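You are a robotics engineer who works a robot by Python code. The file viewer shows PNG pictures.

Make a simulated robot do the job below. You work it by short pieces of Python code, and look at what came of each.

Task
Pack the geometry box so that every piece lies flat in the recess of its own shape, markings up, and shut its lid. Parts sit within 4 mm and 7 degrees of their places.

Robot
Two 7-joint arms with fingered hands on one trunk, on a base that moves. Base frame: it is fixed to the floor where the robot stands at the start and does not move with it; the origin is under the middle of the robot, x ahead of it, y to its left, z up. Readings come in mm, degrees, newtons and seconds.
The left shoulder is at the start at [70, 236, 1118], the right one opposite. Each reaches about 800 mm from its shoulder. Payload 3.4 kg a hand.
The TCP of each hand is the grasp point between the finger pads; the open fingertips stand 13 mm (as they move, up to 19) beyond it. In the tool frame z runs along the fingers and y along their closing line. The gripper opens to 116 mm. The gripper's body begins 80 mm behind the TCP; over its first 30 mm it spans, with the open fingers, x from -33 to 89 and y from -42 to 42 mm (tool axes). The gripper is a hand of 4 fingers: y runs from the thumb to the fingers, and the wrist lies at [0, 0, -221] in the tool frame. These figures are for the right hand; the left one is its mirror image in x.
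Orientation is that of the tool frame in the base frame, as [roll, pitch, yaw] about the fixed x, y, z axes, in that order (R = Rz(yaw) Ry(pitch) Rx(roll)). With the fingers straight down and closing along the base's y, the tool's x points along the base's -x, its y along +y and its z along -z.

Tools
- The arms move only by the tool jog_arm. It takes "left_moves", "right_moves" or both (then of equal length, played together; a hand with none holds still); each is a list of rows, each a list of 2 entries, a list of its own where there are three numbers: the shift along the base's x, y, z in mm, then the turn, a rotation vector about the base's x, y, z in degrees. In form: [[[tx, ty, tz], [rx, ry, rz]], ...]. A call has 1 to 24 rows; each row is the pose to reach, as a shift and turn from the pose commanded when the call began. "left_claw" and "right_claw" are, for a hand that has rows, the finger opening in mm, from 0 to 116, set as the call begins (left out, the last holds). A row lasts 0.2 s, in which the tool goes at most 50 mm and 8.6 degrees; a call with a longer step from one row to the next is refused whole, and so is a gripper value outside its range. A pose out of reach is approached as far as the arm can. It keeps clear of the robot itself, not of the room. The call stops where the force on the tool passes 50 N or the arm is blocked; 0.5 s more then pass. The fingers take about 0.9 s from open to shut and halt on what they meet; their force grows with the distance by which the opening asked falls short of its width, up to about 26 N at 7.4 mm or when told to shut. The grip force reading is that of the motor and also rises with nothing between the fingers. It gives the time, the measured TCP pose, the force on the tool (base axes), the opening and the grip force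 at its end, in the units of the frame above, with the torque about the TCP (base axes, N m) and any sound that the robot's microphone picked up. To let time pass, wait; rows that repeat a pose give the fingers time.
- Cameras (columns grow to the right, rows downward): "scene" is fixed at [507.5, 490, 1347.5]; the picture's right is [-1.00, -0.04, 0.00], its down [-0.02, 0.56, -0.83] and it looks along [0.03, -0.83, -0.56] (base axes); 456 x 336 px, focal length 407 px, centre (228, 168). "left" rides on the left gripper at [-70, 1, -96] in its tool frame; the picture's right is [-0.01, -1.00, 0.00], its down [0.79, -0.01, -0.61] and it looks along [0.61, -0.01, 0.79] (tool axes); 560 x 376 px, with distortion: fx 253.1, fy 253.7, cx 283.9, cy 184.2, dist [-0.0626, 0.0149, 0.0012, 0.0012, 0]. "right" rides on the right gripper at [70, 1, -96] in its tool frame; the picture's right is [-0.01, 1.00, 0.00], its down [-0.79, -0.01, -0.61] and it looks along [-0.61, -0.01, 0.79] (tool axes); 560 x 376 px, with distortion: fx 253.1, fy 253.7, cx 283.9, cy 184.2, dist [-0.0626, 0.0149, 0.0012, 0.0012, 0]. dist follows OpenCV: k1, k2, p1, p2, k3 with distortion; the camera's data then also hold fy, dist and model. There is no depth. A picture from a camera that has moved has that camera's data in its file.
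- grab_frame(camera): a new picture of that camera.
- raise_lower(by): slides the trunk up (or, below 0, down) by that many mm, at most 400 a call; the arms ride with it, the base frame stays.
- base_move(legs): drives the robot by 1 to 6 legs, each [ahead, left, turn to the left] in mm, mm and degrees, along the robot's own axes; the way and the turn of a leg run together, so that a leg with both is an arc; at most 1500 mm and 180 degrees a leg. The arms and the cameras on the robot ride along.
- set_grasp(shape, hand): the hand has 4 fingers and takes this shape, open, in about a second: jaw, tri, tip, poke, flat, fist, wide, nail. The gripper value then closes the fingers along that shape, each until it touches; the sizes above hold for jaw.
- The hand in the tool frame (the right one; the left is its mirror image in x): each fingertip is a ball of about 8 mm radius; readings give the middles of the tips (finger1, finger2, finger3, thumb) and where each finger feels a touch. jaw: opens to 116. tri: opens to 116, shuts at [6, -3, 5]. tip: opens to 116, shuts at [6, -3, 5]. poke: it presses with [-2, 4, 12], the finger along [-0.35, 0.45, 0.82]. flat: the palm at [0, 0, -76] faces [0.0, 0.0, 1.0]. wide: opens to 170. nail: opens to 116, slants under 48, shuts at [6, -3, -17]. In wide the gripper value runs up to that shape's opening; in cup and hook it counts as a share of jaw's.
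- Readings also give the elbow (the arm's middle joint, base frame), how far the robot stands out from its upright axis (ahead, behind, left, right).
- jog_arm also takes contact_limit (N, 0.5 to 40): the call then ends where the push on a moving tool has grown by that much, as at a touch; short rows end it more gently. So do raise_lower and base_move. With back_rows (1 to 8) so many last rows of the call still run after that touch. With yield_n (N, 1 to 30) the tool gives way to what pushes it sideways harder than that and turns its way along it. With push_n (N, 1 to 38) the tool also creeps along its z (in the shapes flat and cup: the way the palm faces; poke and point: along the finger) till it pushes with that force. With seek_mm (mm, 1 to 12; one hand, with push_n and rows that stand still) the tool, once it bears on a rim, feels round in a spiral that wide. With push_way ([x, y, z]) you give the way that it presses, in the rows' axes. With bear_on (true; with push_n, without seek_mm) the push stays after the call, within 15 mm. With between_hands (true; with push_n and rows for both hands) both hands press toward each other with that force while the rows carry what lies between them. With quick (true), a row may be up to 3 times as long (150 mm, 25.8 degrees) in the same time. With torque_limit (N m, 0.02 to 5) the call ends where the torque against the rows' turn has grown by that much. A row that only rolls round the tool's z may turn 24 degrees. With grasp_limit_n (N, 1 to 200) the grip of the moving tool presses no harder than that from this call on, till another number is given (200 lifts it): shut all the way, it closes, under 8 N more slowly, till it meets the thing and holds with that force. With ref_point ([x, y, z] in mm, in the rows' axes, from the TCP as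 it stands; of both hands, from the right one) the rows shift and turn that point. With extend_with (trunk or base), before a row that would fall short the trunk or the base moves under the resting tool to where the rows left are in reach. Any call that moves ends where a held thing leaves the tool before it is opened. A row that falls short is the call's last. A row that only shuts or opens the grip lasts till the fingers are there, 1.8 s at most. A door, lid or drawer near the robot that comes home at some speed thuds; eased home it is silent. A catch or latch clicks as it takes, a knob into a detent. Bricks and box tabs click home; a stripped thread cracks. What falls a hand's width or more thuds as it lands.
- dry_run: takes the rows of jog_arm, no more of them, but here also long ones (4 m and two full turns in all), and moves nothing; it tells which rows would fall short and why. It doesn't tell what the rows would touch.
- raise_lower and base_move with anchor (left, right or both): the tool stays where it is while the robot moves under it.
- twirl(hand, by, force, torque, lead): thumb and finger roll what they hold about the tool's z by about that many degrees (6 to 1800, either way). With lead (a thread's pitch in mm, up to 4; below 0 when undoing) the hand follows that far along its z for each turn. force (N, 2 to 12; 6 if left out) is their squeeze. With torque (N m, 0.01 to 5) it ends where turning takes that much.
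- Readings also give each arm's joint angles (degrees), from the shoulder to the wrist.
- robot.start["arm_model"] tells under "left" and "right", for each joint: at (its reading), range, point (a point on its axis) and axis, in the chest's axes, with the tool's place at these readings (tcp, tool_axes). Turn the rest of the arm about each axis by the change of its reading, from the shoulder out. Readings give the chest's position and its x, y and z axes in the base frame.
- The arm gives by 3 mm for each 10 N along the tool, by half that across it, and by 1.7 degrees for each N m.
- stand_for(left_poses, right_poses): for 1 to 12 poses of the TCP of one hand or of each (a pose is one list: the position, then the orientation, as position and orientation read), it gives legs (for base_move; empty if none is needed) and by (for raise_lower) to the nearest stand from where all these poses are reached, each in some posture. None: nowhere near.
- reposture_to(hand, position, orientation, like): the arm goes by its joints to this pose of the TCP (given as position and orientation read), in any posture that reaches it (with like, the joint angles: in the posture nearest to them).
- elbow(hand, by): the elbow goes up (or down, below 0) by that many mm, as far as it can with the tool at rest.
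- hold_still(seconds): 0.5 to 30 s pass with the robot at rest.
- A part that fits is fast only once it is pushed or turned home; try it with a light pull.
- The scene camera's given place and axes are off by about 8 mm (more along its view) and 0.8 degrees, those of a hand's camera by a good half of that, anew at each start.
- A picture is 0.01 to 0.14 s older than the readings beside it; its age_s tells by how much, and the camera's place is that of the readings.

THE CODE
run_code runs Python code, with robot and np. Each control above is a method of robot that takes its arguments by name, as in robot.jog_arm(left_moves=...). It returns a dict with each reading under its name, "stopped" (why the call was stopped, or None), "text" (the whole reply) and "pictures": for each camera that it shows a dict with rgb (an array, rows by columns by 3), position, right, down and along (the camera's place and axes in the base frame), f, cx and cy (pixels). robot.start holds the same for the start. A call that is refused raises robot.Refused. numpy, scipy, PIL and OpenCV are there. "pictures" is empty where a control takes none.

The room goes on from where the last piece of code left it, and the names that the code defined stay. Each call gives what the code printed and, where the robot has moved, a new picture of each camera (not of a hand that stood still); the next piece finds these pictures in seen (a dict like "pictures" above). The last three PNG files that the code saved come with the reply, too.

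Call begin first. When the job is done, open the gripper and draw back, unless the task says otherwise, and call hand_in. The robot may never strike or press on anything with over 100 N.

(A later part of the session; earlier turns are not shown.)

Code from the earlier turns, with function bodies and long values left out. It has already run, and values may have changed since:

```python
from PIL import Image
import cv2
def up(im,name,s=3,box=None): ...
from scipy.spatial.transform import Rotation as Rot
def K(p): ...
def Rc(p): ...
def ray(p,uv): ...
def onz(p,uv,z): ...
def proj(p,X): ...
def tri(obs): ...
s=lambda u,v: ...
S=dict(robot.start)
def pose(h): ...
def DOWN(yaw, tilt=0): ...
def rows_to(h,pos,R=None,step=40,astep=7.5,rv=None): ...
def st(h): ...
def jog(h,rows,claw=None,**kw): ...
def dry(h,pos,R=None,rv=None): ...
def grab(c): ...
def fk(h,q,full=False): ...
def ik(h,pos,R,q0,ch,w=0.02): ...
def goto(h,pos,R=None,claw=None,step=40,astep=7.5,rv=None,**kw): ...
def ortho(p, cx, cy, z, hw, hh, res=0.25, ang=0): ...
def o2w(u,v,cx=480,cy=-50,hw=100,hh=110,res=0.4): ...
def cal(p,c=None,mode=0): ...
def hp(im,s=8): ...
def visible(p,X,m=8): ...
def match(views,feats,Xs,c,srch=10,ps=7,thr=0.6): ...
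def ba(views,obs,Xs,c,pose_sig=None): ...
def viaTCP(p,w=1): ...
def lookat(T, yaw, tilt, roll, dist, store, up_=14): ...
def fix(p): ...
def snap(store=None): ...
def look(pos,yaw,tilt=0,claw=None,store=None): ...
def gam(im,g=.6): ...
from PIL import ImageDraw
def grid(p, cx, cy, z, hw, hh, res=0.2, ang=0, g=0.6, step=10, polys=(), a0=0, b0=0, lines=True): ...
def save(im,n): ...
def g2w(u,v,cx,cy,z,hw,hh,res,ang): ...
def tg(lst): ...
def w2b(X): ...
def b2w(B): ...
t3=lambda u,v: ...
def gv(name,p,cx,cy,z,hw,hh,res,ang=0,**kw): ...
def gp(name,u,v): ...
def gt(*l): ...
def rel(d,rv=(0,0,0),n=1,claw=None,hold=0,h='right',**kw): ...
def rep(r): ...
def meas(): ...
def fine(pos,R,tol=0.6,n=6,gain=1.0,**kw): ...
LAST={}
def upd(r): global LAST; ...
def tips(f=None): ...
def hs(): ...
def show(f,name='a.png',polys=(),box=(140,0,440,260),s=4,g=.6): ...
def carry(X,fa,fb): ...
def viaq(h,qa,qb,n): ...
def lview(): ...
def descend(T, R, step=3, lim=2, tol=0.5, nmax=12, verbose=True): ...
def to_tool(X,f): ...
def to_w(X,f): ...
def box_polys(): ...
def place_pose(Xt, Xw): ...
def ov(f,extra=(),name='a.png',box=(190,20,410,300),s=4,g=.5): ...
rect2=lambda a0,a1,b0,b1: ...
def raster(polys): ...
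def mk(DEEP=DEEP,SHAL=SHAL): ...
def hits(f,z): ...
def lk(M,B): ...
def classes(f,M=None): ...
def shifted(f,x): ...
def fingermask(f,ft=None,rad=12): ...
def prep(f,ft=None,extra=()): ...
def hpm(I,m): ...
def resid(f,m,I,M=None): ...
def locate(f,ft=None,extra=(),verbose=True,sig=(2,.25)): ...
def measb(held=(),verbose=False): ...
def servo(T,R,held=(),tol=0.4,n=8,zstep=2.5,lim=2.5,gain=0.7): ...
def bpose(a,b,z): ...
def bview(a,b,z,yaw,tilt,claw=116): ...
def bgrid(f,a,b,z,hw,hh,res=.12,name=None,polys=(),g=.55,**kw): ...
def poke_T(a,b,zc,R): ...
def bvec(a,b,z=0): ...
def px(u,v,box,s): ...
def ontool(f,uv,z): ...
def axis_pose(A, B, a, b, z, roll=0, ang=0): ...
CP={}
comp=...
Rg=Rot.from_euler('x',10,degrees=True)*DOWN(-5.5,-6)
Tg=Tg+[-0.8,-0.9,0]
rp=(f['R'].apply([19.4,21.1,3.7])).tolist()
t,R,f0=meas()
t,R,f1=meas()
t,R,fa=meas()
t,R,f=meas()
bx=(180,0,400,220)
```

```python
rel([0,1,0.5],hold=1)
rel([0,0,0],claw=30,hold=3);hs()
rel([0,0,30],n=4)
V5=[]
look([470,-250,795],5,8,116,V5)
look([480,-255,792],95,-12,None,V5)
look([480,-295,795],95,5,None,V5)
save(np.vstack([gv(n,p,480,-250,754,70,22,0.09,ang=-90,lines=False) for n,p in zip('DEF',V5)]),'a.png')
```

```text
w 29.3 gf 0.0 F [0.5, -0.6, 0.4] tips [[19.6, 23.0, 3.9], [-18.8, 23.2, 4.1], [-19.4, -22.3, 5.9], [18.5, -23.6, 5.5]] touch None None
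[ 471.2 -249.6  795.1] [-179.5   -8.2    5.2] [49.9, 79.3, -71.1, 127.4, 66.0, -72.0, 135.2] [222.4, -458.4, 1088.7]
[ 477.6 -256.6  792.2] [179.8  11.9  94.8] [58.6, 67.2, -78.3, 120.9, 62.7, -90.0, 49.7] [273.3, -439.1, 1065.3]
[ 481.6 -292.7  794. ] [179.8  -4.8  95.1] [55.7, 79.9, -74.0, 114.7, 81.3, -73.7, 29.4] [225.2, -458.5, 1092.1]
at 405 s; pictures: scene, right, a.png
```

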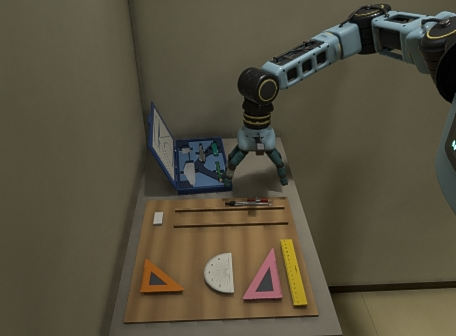

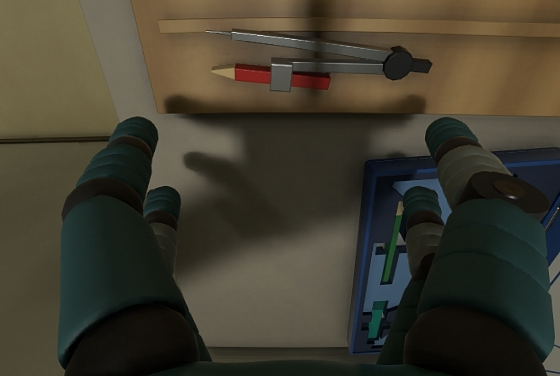

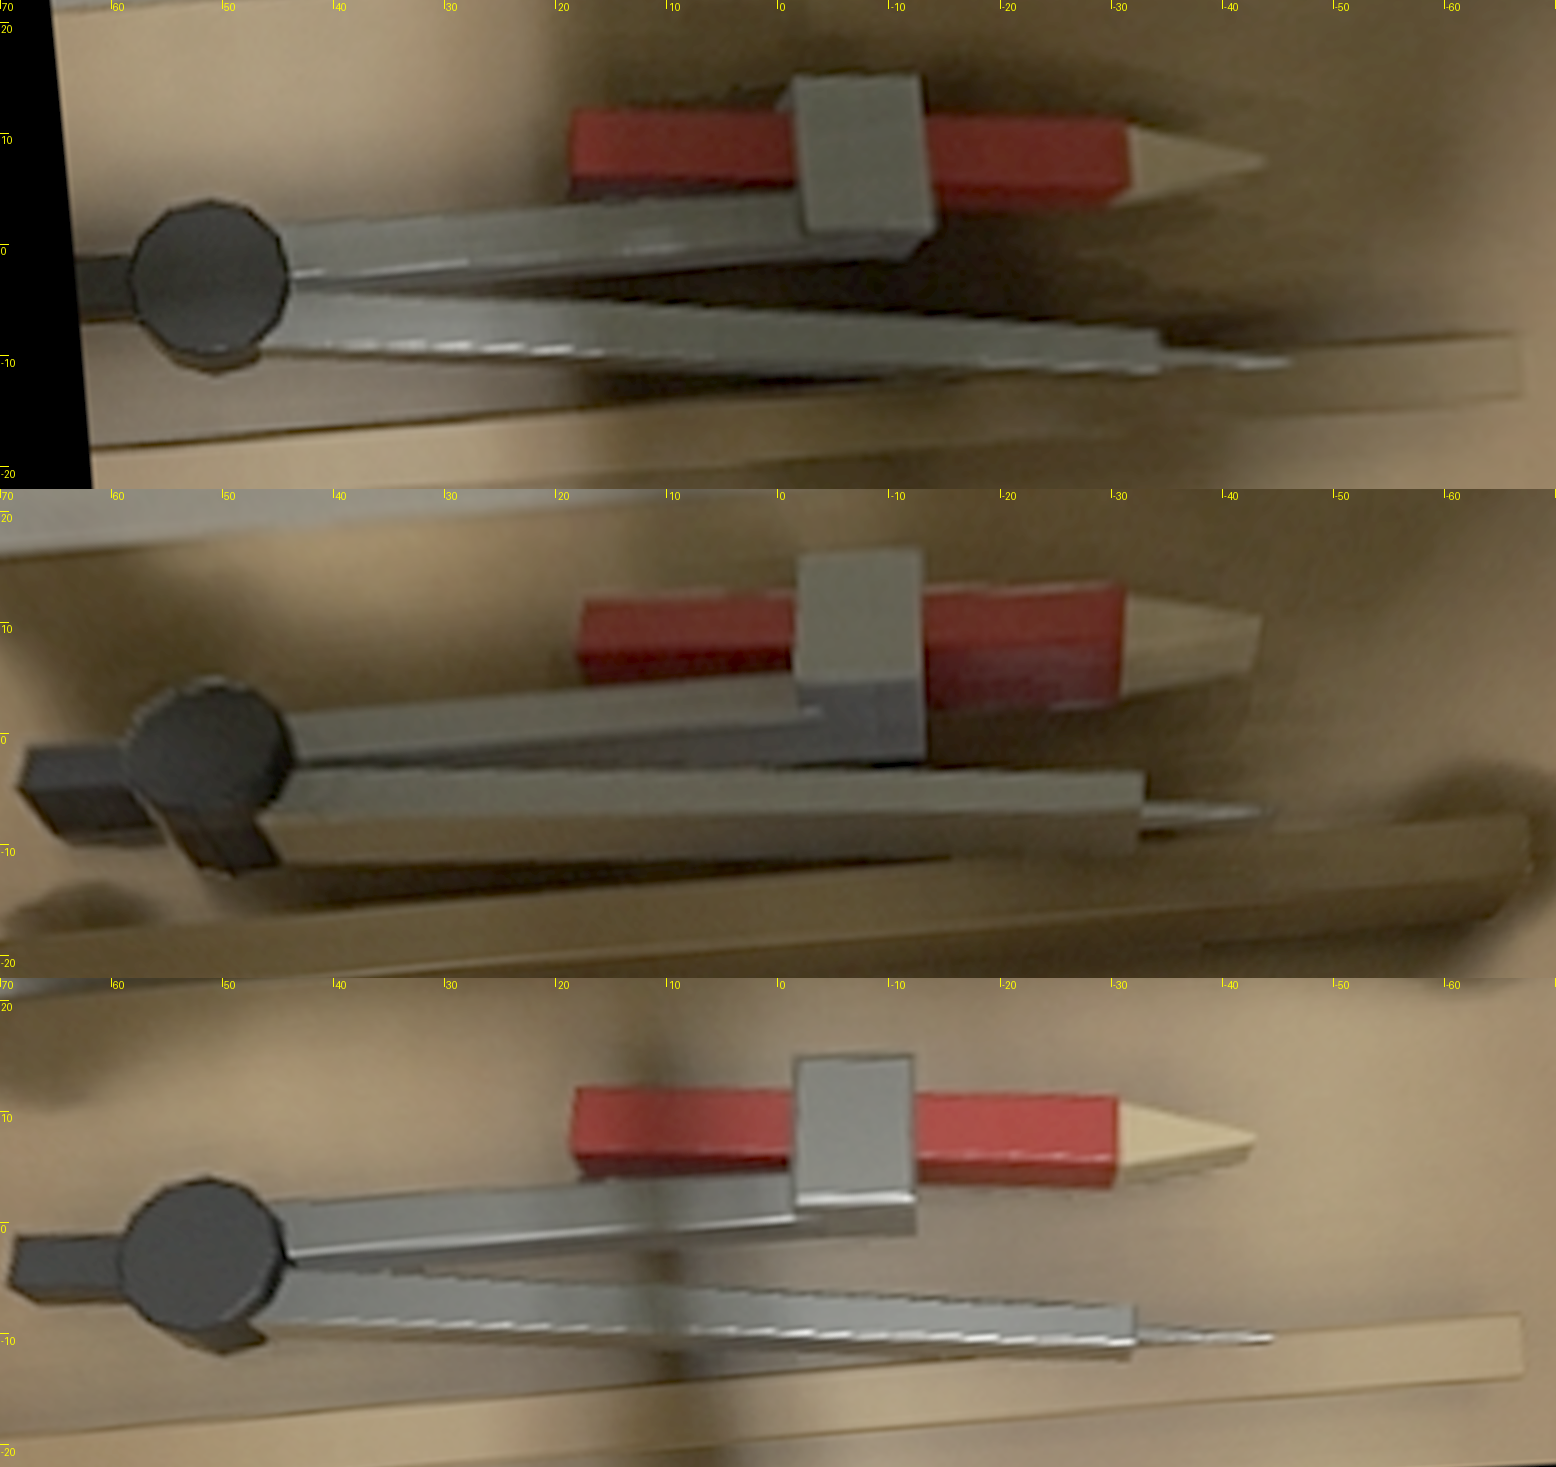

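```python
Rg=DOWN(3.5,0);Tg=np.array([509,-262.3,756.6])-Rg.apply([-19,28,4.5]);print(Tg)
goto('right',[500,-240,815],DOWN(50,0),40)
goto('right',Tg+[0,0,25],Rg)
goto('right',Tg+[0,0,11],Rg,step=6)
f=fine(Tg+[0,0,11],Rg,gain=.8)
f=descend(Tg,Rg,lim=2.5);print(tips(f));hs()
fs=[f]
def push_to(T,R,step=5,lim=3,nmax=30):
    for i in range(nmax):
        t,Rm,f=meas();d=T-t;L=np.linalg.norm(d[:2])
        if L<1:break
        d[:2]*=min(1,step/L);d[2]*=.7
        rel(d,(R*Rm.inv()).as_rotvec(degrees=True)*.7,n=max(2,int(step/2)),contact_limit=lim)
        if S['stopped']:print('STOP',S['right_ft_force'],LAST.get('right_touch'));t,Rm,f=meas();break
    return f
f=push_to(Tg+[-25,-1.5,0],Rg,step=9);print(tips(f));hs();fs.append(f)
save(np.hstack([show(x,None,box=(200,30,420,300),s=3.5,g=.5) for x in fs]),'a.png')
```

```text
[ 526.26 -233.19  761.1 ]
fine 6 err [ 0.05  0.77 -0.12] [ 0.09  0.15 -0.19] F [-0.3, -0.1, 0.4] 
descend 5 err [ 0.18 -0.88  0.41] None [-0.3, -0.4, 0.4] None
[[ 546.57 -260.94  756.41]
 [ 509.21 -262.67  757.01]
 [ 505.7  -207.28  755.92]
 [ 544.14 -205.09  756.32]]
w 39.1 gf 0.0 F [-0.3, -0.4, 0.4] tips [[18.5, 28.0, 5.2], [-18.9, 27.5, 4.6], [-19.1, -28.0, 5.5], [19.4, -27.9, 5.1]] touch None None
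[[ 520.74 -261.71  755.68]
 [ 483.38 -263.5   756.38]
 [ 479.78 -208.12  755.29]
 [ 518.21 -205.86  755.59]]
w 39.1 gf 0.0 F [0.5, 0.1, -0.1] tips [[18.5, 28.0, 5.2], [-18.9, 27.5, 4.6], [-19.1, -28.0, 5.5], [19.4, -27.9, 5.1]] touch None None
at 422 s; pictures: scene, right, a.png
```

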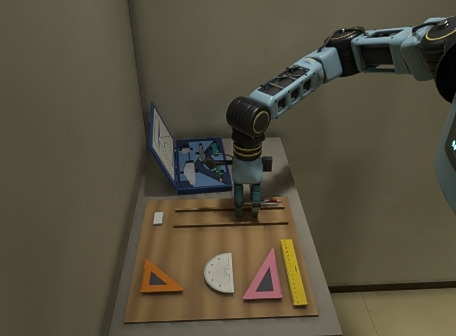

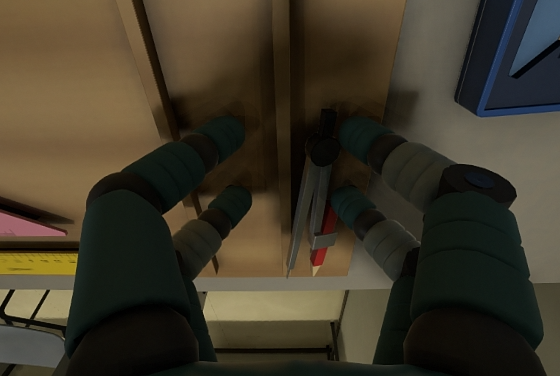

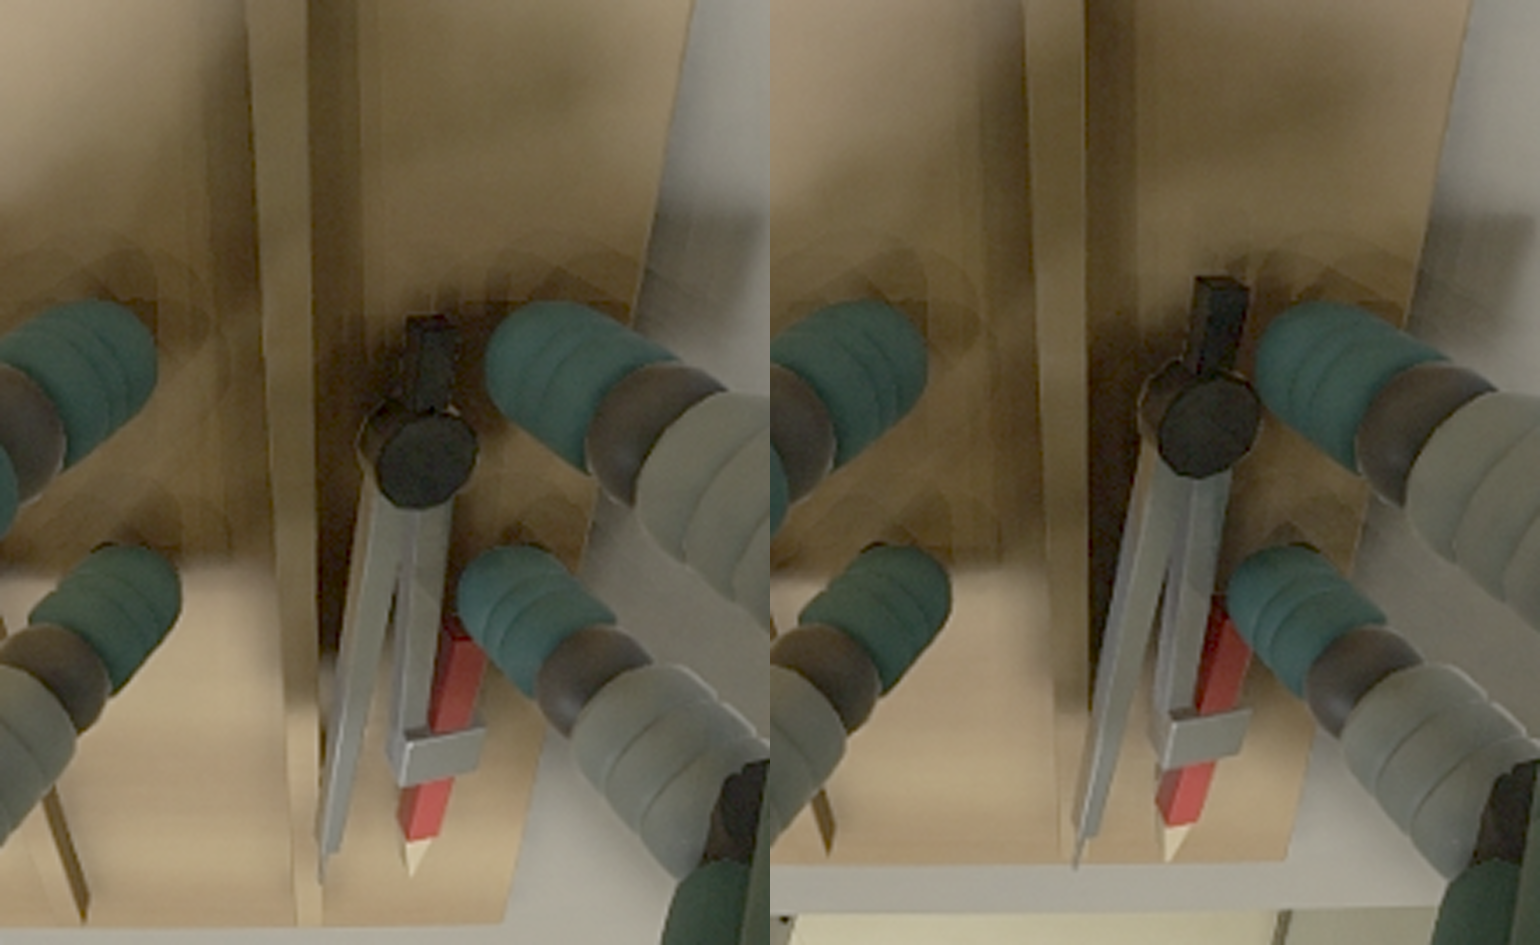

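```python
fs=[]
f=push_to(Tg+[-50,-3.5,0],Rg,step=9);print(tips(f));fs.append(f)
f=push_to(Tg+[-72,-5,0],Rg,step=8);print(tips(f));fs.append(f)
save(np.hstack([show(x,None,box=(200,30,420,300),s=3.5,g=.5) for x in fs]),'a.png')
```

```text
[[ 496.39 -263.04  756.2 ]
 [ 459.04 -264.86  756.75]
 [ 455.39 -209.48  756.07]
 [ 493.82 -207.19  756.51]]
[[ 473.85 -264.88  756.52]
 [ 436.49 -266.68  757.06]
 [ 432.87 -211.31  755.84]
 [ 471.3  -209.03  756.29]]
at 431 s; pictures: scene, right, a.png
```

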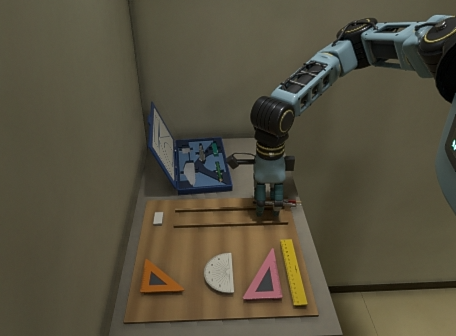

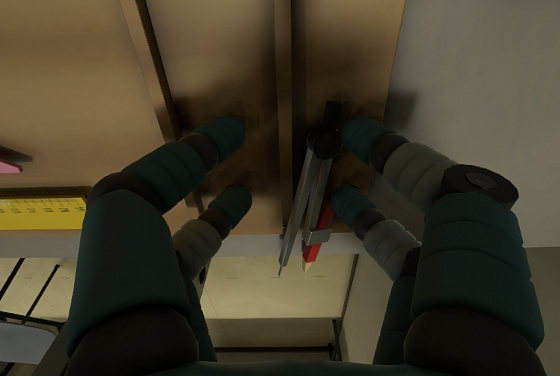

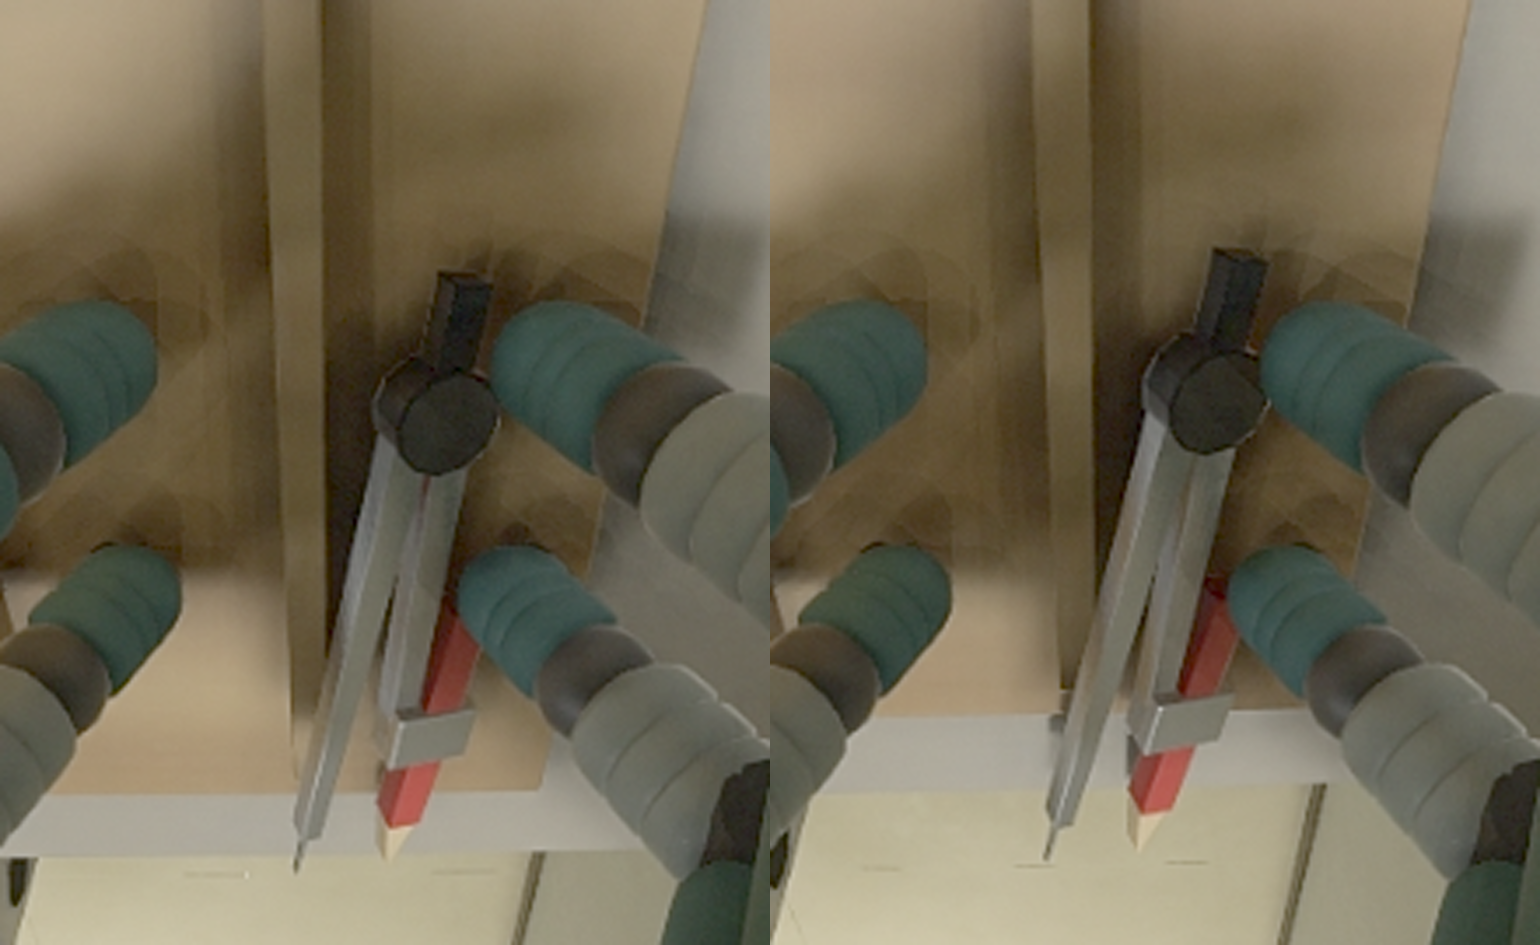

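```python
rel([4,-4,1],n=3);rel([0,0,30],n=4)
V5=[]
look([420,-250,795],5,8,116,V5)
look([420,-250,792],95,-12,None,V5)
look([420,-290,795],95,5,None,V5)
save(np.vstack([gv(n,p,420,-250,754,70,22,0.09,ang=-90,lines=False) for n,p in zip('DEF',V5)]),'a.png')
```

```text
[ 420.1 -249.9  793.5] [-179.8   -7.7    4.8] [46.6, 87.6, -72.8, 137.5, 62.9, -68.6, 139.8] [192.6, -468.1, 1108.6]
[ 421.4 -248.6  793.3] [-179.9   11.6   95.2] [53.5, 73.9, -77.7, 133.1, 60.2, -89.7, 55.7] [244.0, -449.8, 1072.7]
[ 419.9 -290.9  794. ] [-179.9   -5.2   94.9] [51.5, 90.6, -75.1, 127.4, 80.0, -68.4, 32.6] [180.1, -469.2, 1118.7]
at 440 s; pictures: scene, right, a.png
```

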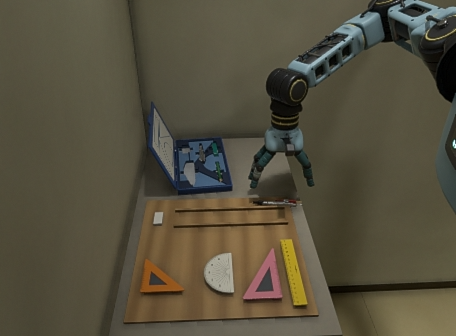

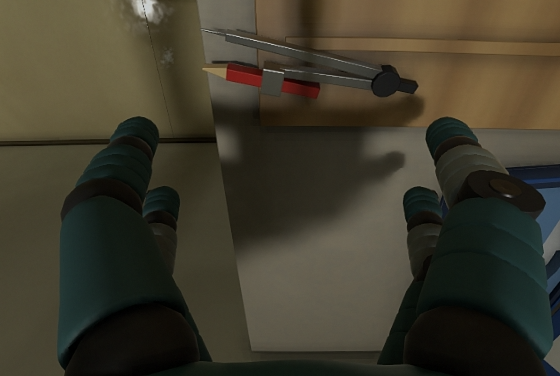

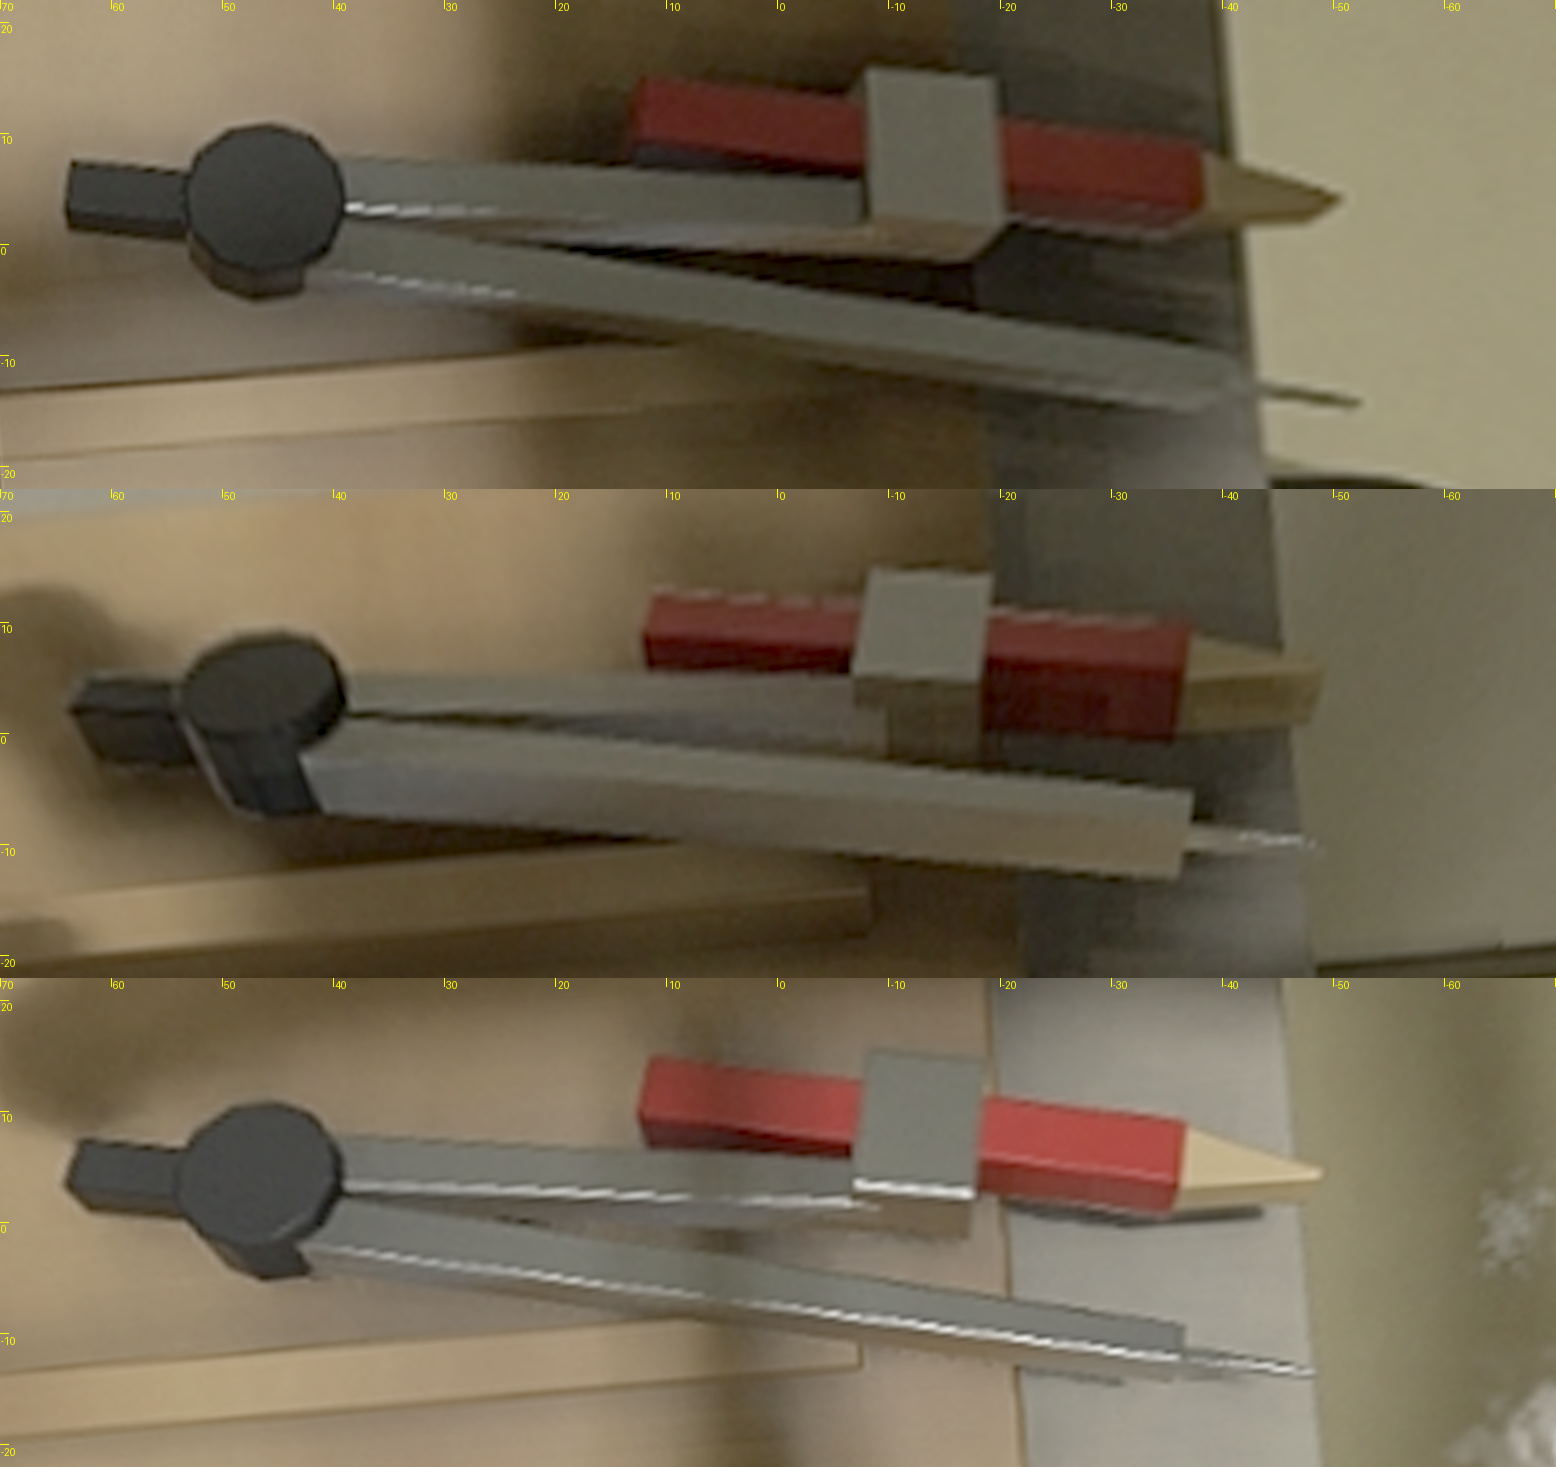

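```python
o1,o2=489,978
C2={}
for n,l in dict(head=[('D',266,197),('E',262,681-o1),('F',259,1171-o2)],
 handle=[('D',70,182),('E',80,694-o1),('F',74,1160-o2)],
 cl_of=[('D',867,69),('E',873,569-o1),('F',867,1050-o2)],
 cl_on=[('D',997,77),('E',995,573-o1),('F',984,1059-o2)],
 cl_if=[('D',869,214),('E',855,676-o1),('F',856,1185-o2)],
 cl_in=[('D',1004,221),('E',984,681-o1),('F',975,1194-o2)],
 needle=[('D',1362,402),('E',1318,844-o1),('F',1315,1373-o2)],
 legend=[('E',1190,826-o1),('F',1181,1360-o2),('D',1232,392)],
 ptip=[('D',1342,199),('E',1324,668-o1),('F',1323,1172-o2)],
 cone=[('D',1204,148),('E',1193,626-o1),('F',1186,1122-o2)],
 red=[('D',643,77),('E',652,590-o1),('F',651,1056-o2)]).items():
    C2[n],e=gt(*l);print(n,C2[n],e)
for ks in [('cl_of','cl_on','cl_if','cl_in'),('head','legend','red','ptip','cone')]:
    Q=np.array([C2[k] for k in ks]);print(np.linalg.svd(Q-Q.mean(0))[2][2])
ks=[k for k in C2 if k in CP];Ra,rs=Rot.align_vectors(np.array([C2[k] for k in ks])-np.mean([C2[k] for k in ks],0),np.array([CP[k] for k in ks])-np.mean([CP[k] for k in ks],0));print(Ra.as_rotvec(degrees=True),rs)
```

```text
head [ 466.2 -254.3  754.7] 0.4
handle [ 484.3 -255.8  751.6] 0.9
cl_of [ 411.6 -265.8  752.9] 0.6
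cl_on [ 400.8 -264.8  754. ] 1.3
cl_if [ 413.  -252.8  757.1] 0.4
cl_in [ 402.1 -251.9  758.1] 1.0
needle [ 373.5 -236.1  761. ] 1.0
legend [ 384.8 -237.1  761.7] 1.1
ptip [ 371.7 -253.9  756.9] 0.4
cone [ 383.2 -258.5  755.8] 0.9
red [ 431.6 -265.4  751.3] 0.5
[-0.06  0.31 -0.95]
[ 0.02 -0.3   0.95]
[ 2.55  0.94 -2.67] 1.6132355589831662
at 440 s; pictures: none, as the robot has not moved
```

```python
comp2=np.array([C2[k] for k in('handle','legend','needle','ptip','cone','cl_on','cl_of','red')])
Rg=DOWN(-7.2,-4.3)*Rot.from_euler('x',11,degrees=True);print(Rg.as_matrix().T)
mid=np.array([393,-248.1,755.4]);Tg=mid-Rg.apply([19,0,4.3]);print(Tg)
goto('right',[410,-250,815],DOWN(45,0),29)
dry('right',Tg+[0,0,30],Rg)
goto('right',Tg+[0,0,30],Rg);print(S['right_joint angles'],S['stands out'])
goto('right',Tg+[0,0,13],Rg,step=6)
f=fine(Tg+[0,0,13],Rg,gain=.8)
show(f,'a.png',polys=[(comp2,'yellow')]+[([t],'red') for t in tips(f)]+[([t-[0,0,13]],'cyan') for t in tips(f)],box=(170,0,410,230),s=4);
```

```text
[[ 0.99 -0.12 -0.07]
 [-0.14 -0.97 -0.19]
 [-0.05  0.2  -0.98]]
[ 374.41 -246.58  761.03]
every row is in reach
right fingertips at the last pose, as now bent (base frame): [[388.0, -270.0, 780.0], [350.0, -265.0, 783.0], [356.0, -221.0, 791.0], [393.0, -227.0, 788.0]]
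[45.1, 94.4, -74.1, 135.8, 81.9, -62.2, 138.3] [459.0, 263.0, 532.0, 577.0]
fine 5 err [-0.31 -0.11 -0.15] [ 0.22  0.11 -0.1 ] F [0.4, 0.0, 0.1]
at 449 s; pictures: scene, right, a.png
```

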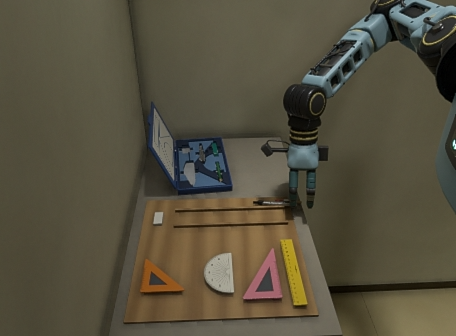

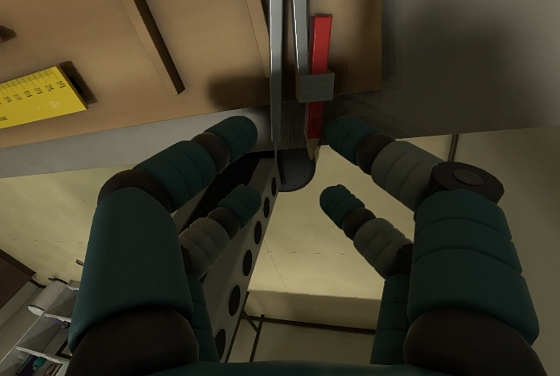

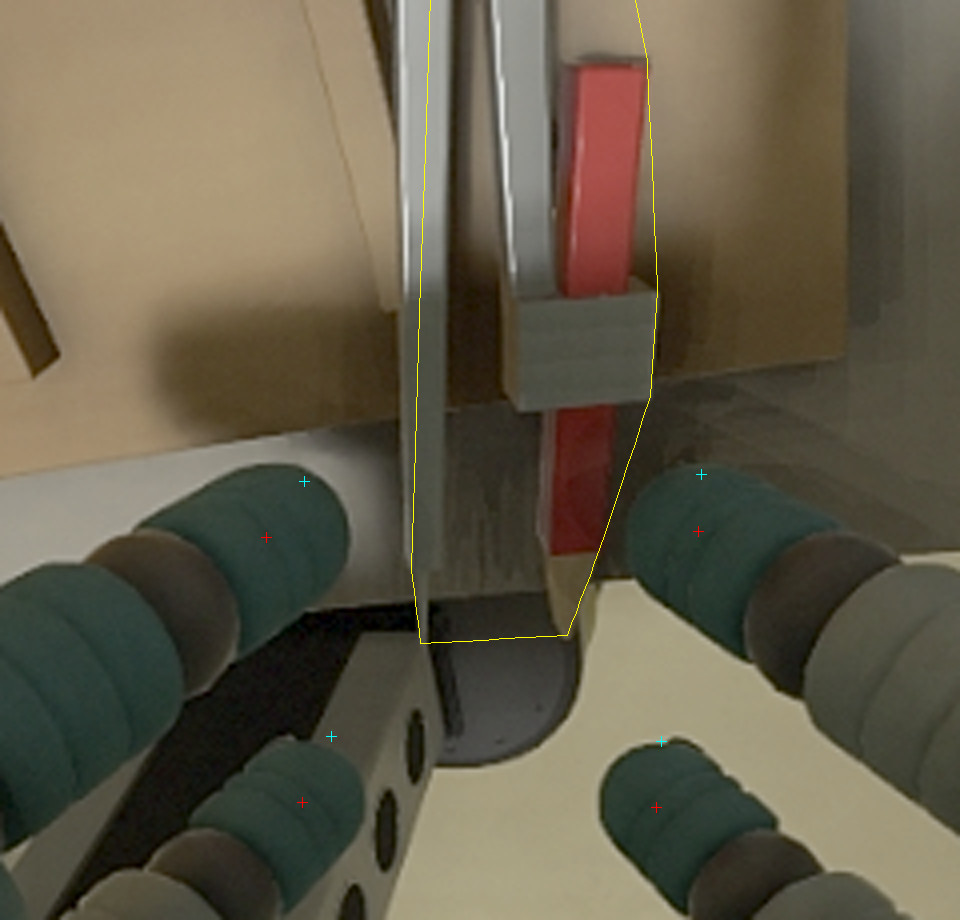

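```python
f=descend(Tg-[0,0,.5],Rg,lim=2.5);print(tips(f));hs()
f0=f
if f['T'][2]-Tg[2]<1.5:
    rel([0,0,0],claw=15,hold=4,grasp_limit_n=6);hs()
    t,R,f1=meas();print(tips(f1))
    rel([0,0,8],n=4);hs()
    upd(robot.hold_still(seconds=1.5));hs()
    t,R,f=meas()
    bx=(230,0,360,200)
    save(np.hstack([show(f0,None,polys=[(comp2,'yellow')],box=bx,s=4,g=.5),show(f1,None,polys=[(comp2,'yellow')],box=bx,s=4,g=.5),show(f,None,polys=[(carry(comp2,f1,f),'yellow')],box=bx,s=4,g=.5)]),'a.png')
```

```text
descend 6 err [-0.65 -0.34 -1.23] None [-0.8, -0.8, 0.4] None
[[ 389.13 -270.33  748.7 ]
 [ 350.89 -265.21  751.69]
 [ 357.52 -220.67  759.48]
 [ 394.73 -225.39  756.83]]
w 28.6 gf 0.1 F [-0.8, -0.8, 0.4] tips [[19.0, 22.6, 5.0], [-19.7, 22.4, 5.1], [-19.4, -23.3, 5.8], [18.2, -23.4, 5.5]] touch None None
w 13.1 gf 0.7 F [-0.6, 0.5, 0.0] tips [[19.5, 13.0, 4.0], [-18.9, 12.5, 4.1], [-19.9, -13.1, 4.5], [19.4, -13.8, 3.3]] touch None None
[[ 391.01 -261.22  751.44]
 [ 353.1  -255.88  754.46]
 [ 355.64 -230.77  758.9 ]
 [ 394.67 -235.28  757.11]]
w 15.2 gf 0.3 F [0.5, 0.2, -0.1] tips [[19.7, 14.3, 4.3], [-19.6, 14.2, 3.6], [-19.2, -14.3, 3.8], [19.2, -14.6, 4.6]] touch None None
w 15.1 gf 0.7 F [0.1, -0.7, -0.1] tips [[19.7, 14.3, 4.3], [-19.4, 13.8, 4.7], [-19.2, -14.3, 3.8], [19.2, -14.6, 4.6]] touch None None
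at 459 s; pictures: scene, right, a.png
```

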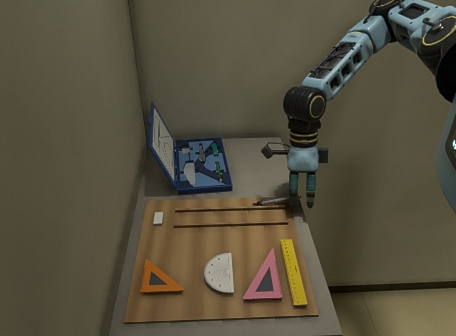

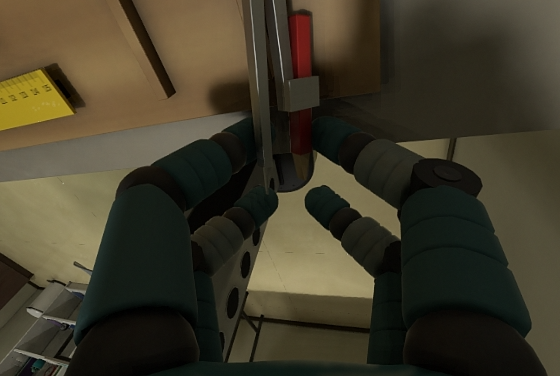

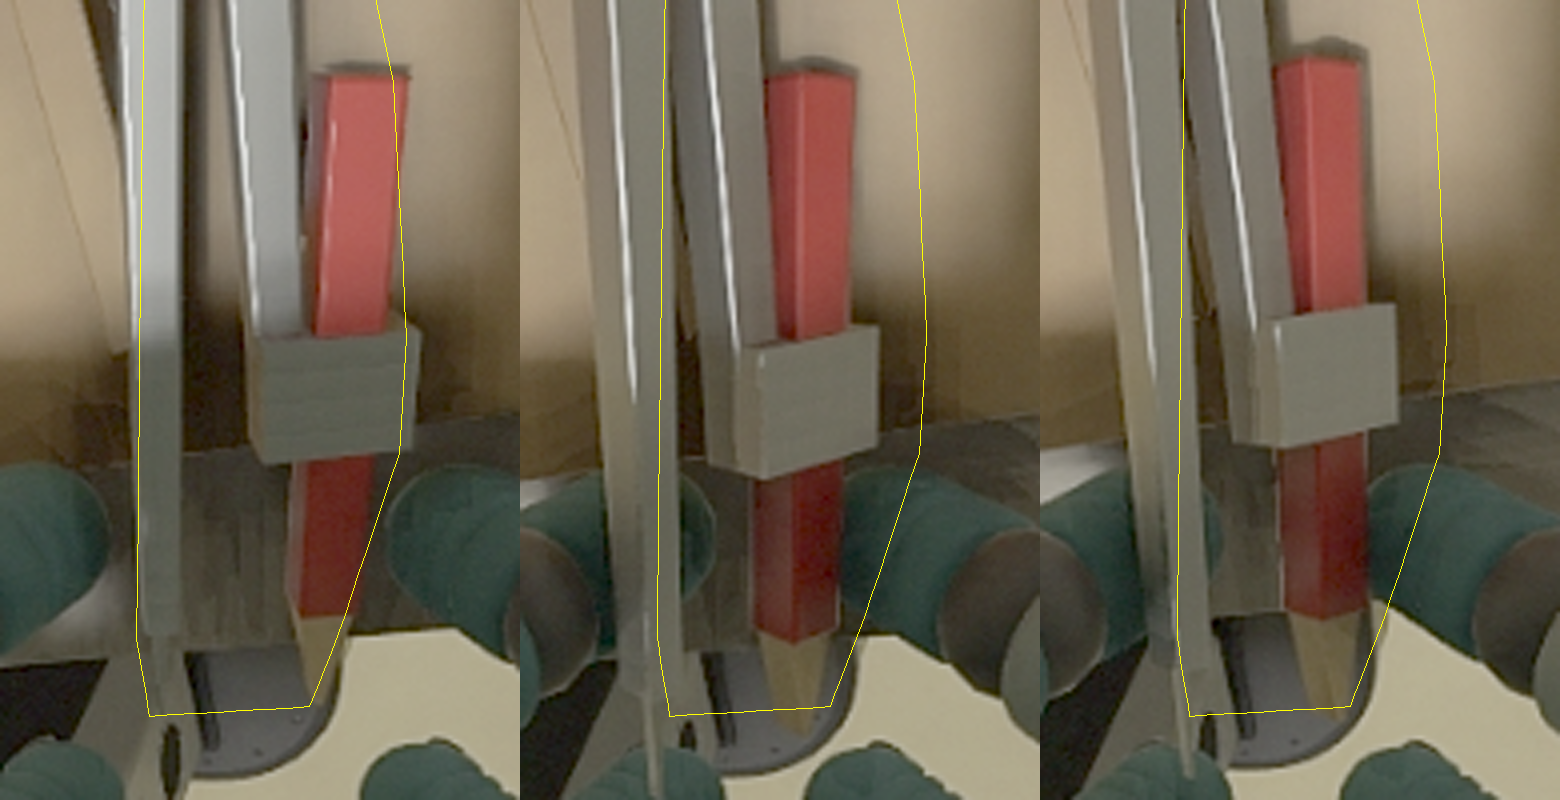

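```python
rel([0,-11,0],n=8);hs()
rel([0,0,-7],n=7,contact_limit=3);hs()
t,R,fa=meas();print(tips(fa))
rel([0,0,0],claw=24,hold=2)
rel([0,0,0],claw=36,hold=2);hs()
t,R,fb=meas()
save(np.hstack([show(x,None,box=(200,0,380,220),s=4,g=.5) for x in (fa,fb)]),'a.png')
```

```text
w 16.9 gf 0.0 F [0.2, 0.0, 0.0] tips [[19.1, 15.6, 4.0], [-18.4, 16.2, 4.3], [-19.6, -15.1, 4.3], [19.2, -16.3, 4.5]] touch None stopped in row 8 (right hand): the held thing left the tool; the commanded pose is now the measured one
w 16.9 gf 0.0 F [-0.1, -0.4, -1.4] tips [[19.1, 15.6, 4.0], [-18.4, 16.2, 4.3], [-19.6, -15.1, 4.3], [19.2, -16.3, 4.5]] touch None None
[[ 390.41 -271.79  753.76]
 [ 353.23 -267.56  756.3 ]
 [ 356.41 -236.97  762.22]
 [ 394.94 -240.68  759.21]]
w 36.6 gf 0.0 F [0.2, -0.8, -0.1] tips [[18.1, 25.7, 4.5], [-19.3, 25.8, 4.3], [-19.1, -25.9, 4.0], [18.6, -26.3, 4.3]] touch None None
at 464 s; pictures: scene, right, a.png
```

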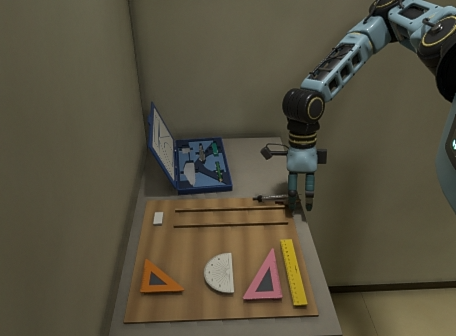

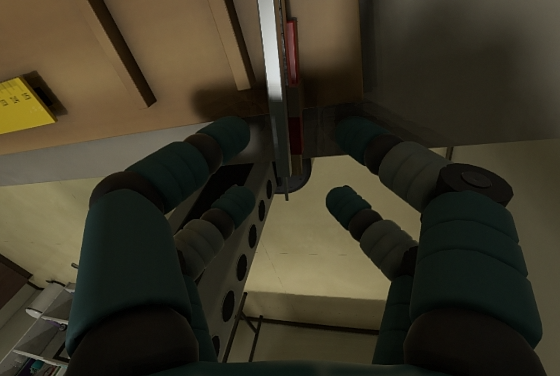

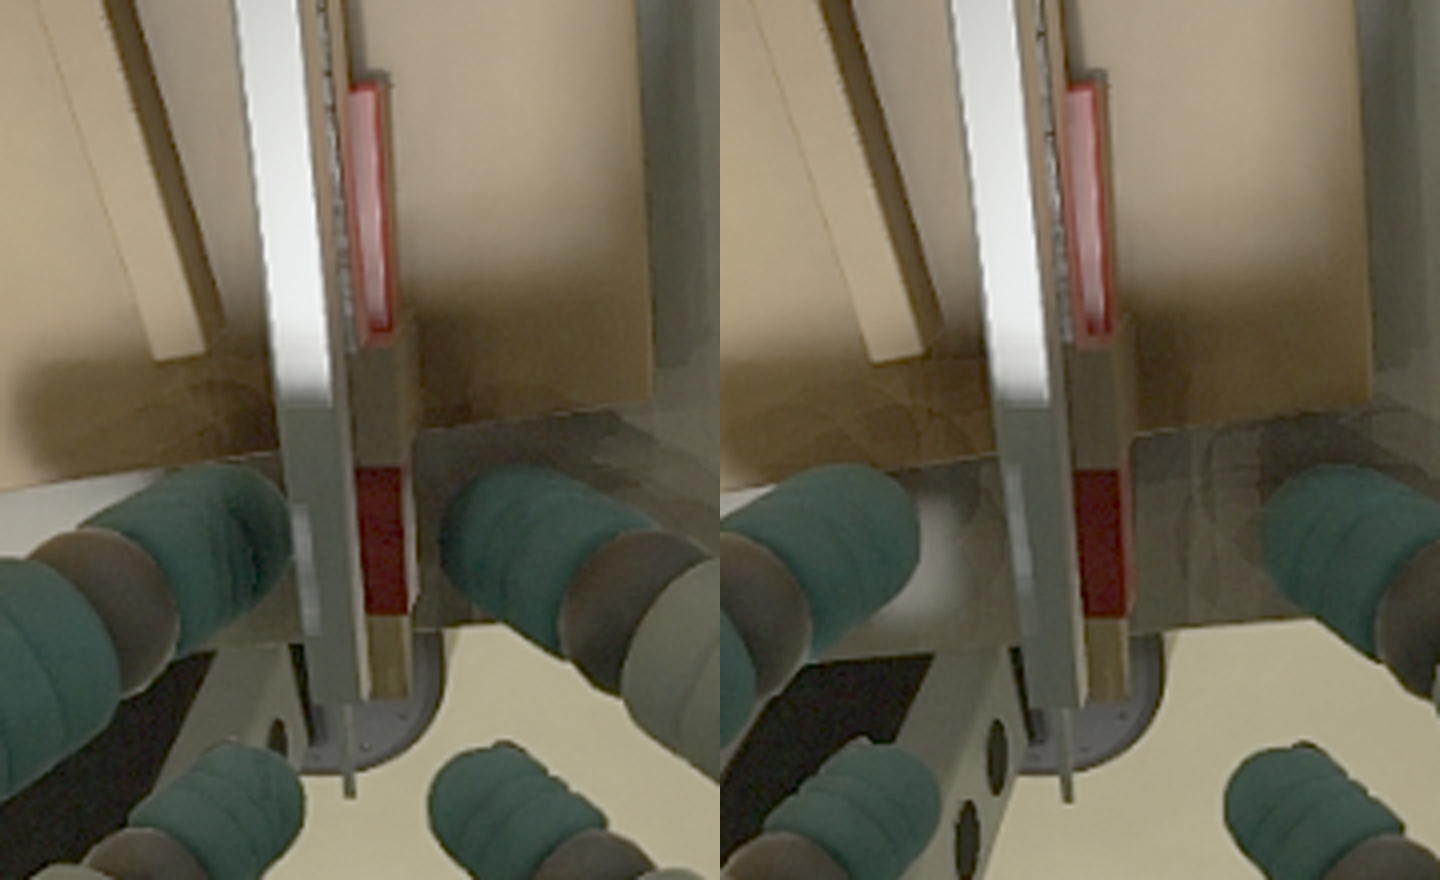

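```python
rel([0,0,35],n=5)
V5=[]
look([410,-256,805],-5,8,116,V5)
look([425,-262,802],95,-15,None,V5)
look([425,-255,800],45,-5,None,V5)
def vplane(name,p,y0,x0,hw,z0,hh,res,slope=0):
    u=np.arange(-hw,hw,res);v=np.arange(-hh,hh,res);U,V=np.meshgrid(u,v)
    X=np.dstack([x0-U,y0-U*slope,z0-V]);uv=proj(p,X).astype(np.float32)
    im=Image.fromarray(gam(cv2.remap(p['rgb'],uv[...,0],uv[...,1],cv2.INTER_CUBIC),.55));d=ImageDraw.Draw(im)
    for k in range(int(x0-hw)//10*10,int(x0+hw),10):d.line([((x0+hw-k)/res,0),((x0+hw-k)/res,8)],fill='yellow');d.text(((x0+hw-k)/res+2,0),str(k),fill='yellow')
    for k in range(int(z0-hh)//5*5,int(z0+hh),5):d.line([(0,(z0+hh-k)/res),(8,(z0+hh-k)/res)],fill='yellow');d.text((9,(z0+hh-k)/res),str(k),fill='yellow')
    return np.array(im)
save(np.vstack([gv(n,p,430,-256,760,70,22,0.09,ang=-90,lines=False) for n,p in zip('DEF',V5)]),'a.png')
print([p['position'] for p in V5])
```

```text
[ 411.2 -255.2  806.4] [-179.9   -8.2   -5. ] [44.9, 90.3, -70.0, 140.6, 62.9, -69.9, 150.3] [184.6, -469.5, 1119.0]
[ 423.1 -262.2  799.5] [179.7  15.2  95. ] [50.9, 73.8, -74.3, 133.3, 58.3, -93.6, 55.1] [241.7, -450.0, 1071.8]
[ 425.4 -256.5  800.6] [-179.7    4.9   45. ] [47.0, 77.6, -66.9, 128.4, 72.0, -85.3, 95.5] [226.9, -455.8, 1081.6]
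[array([ 464.24, -258.51,  908.47]), array([ 413.05, -174.72,  872.05]), array([ 476.45, -202.58,  887.61])]
at 474 s; pictures: scene, right, a.png
```

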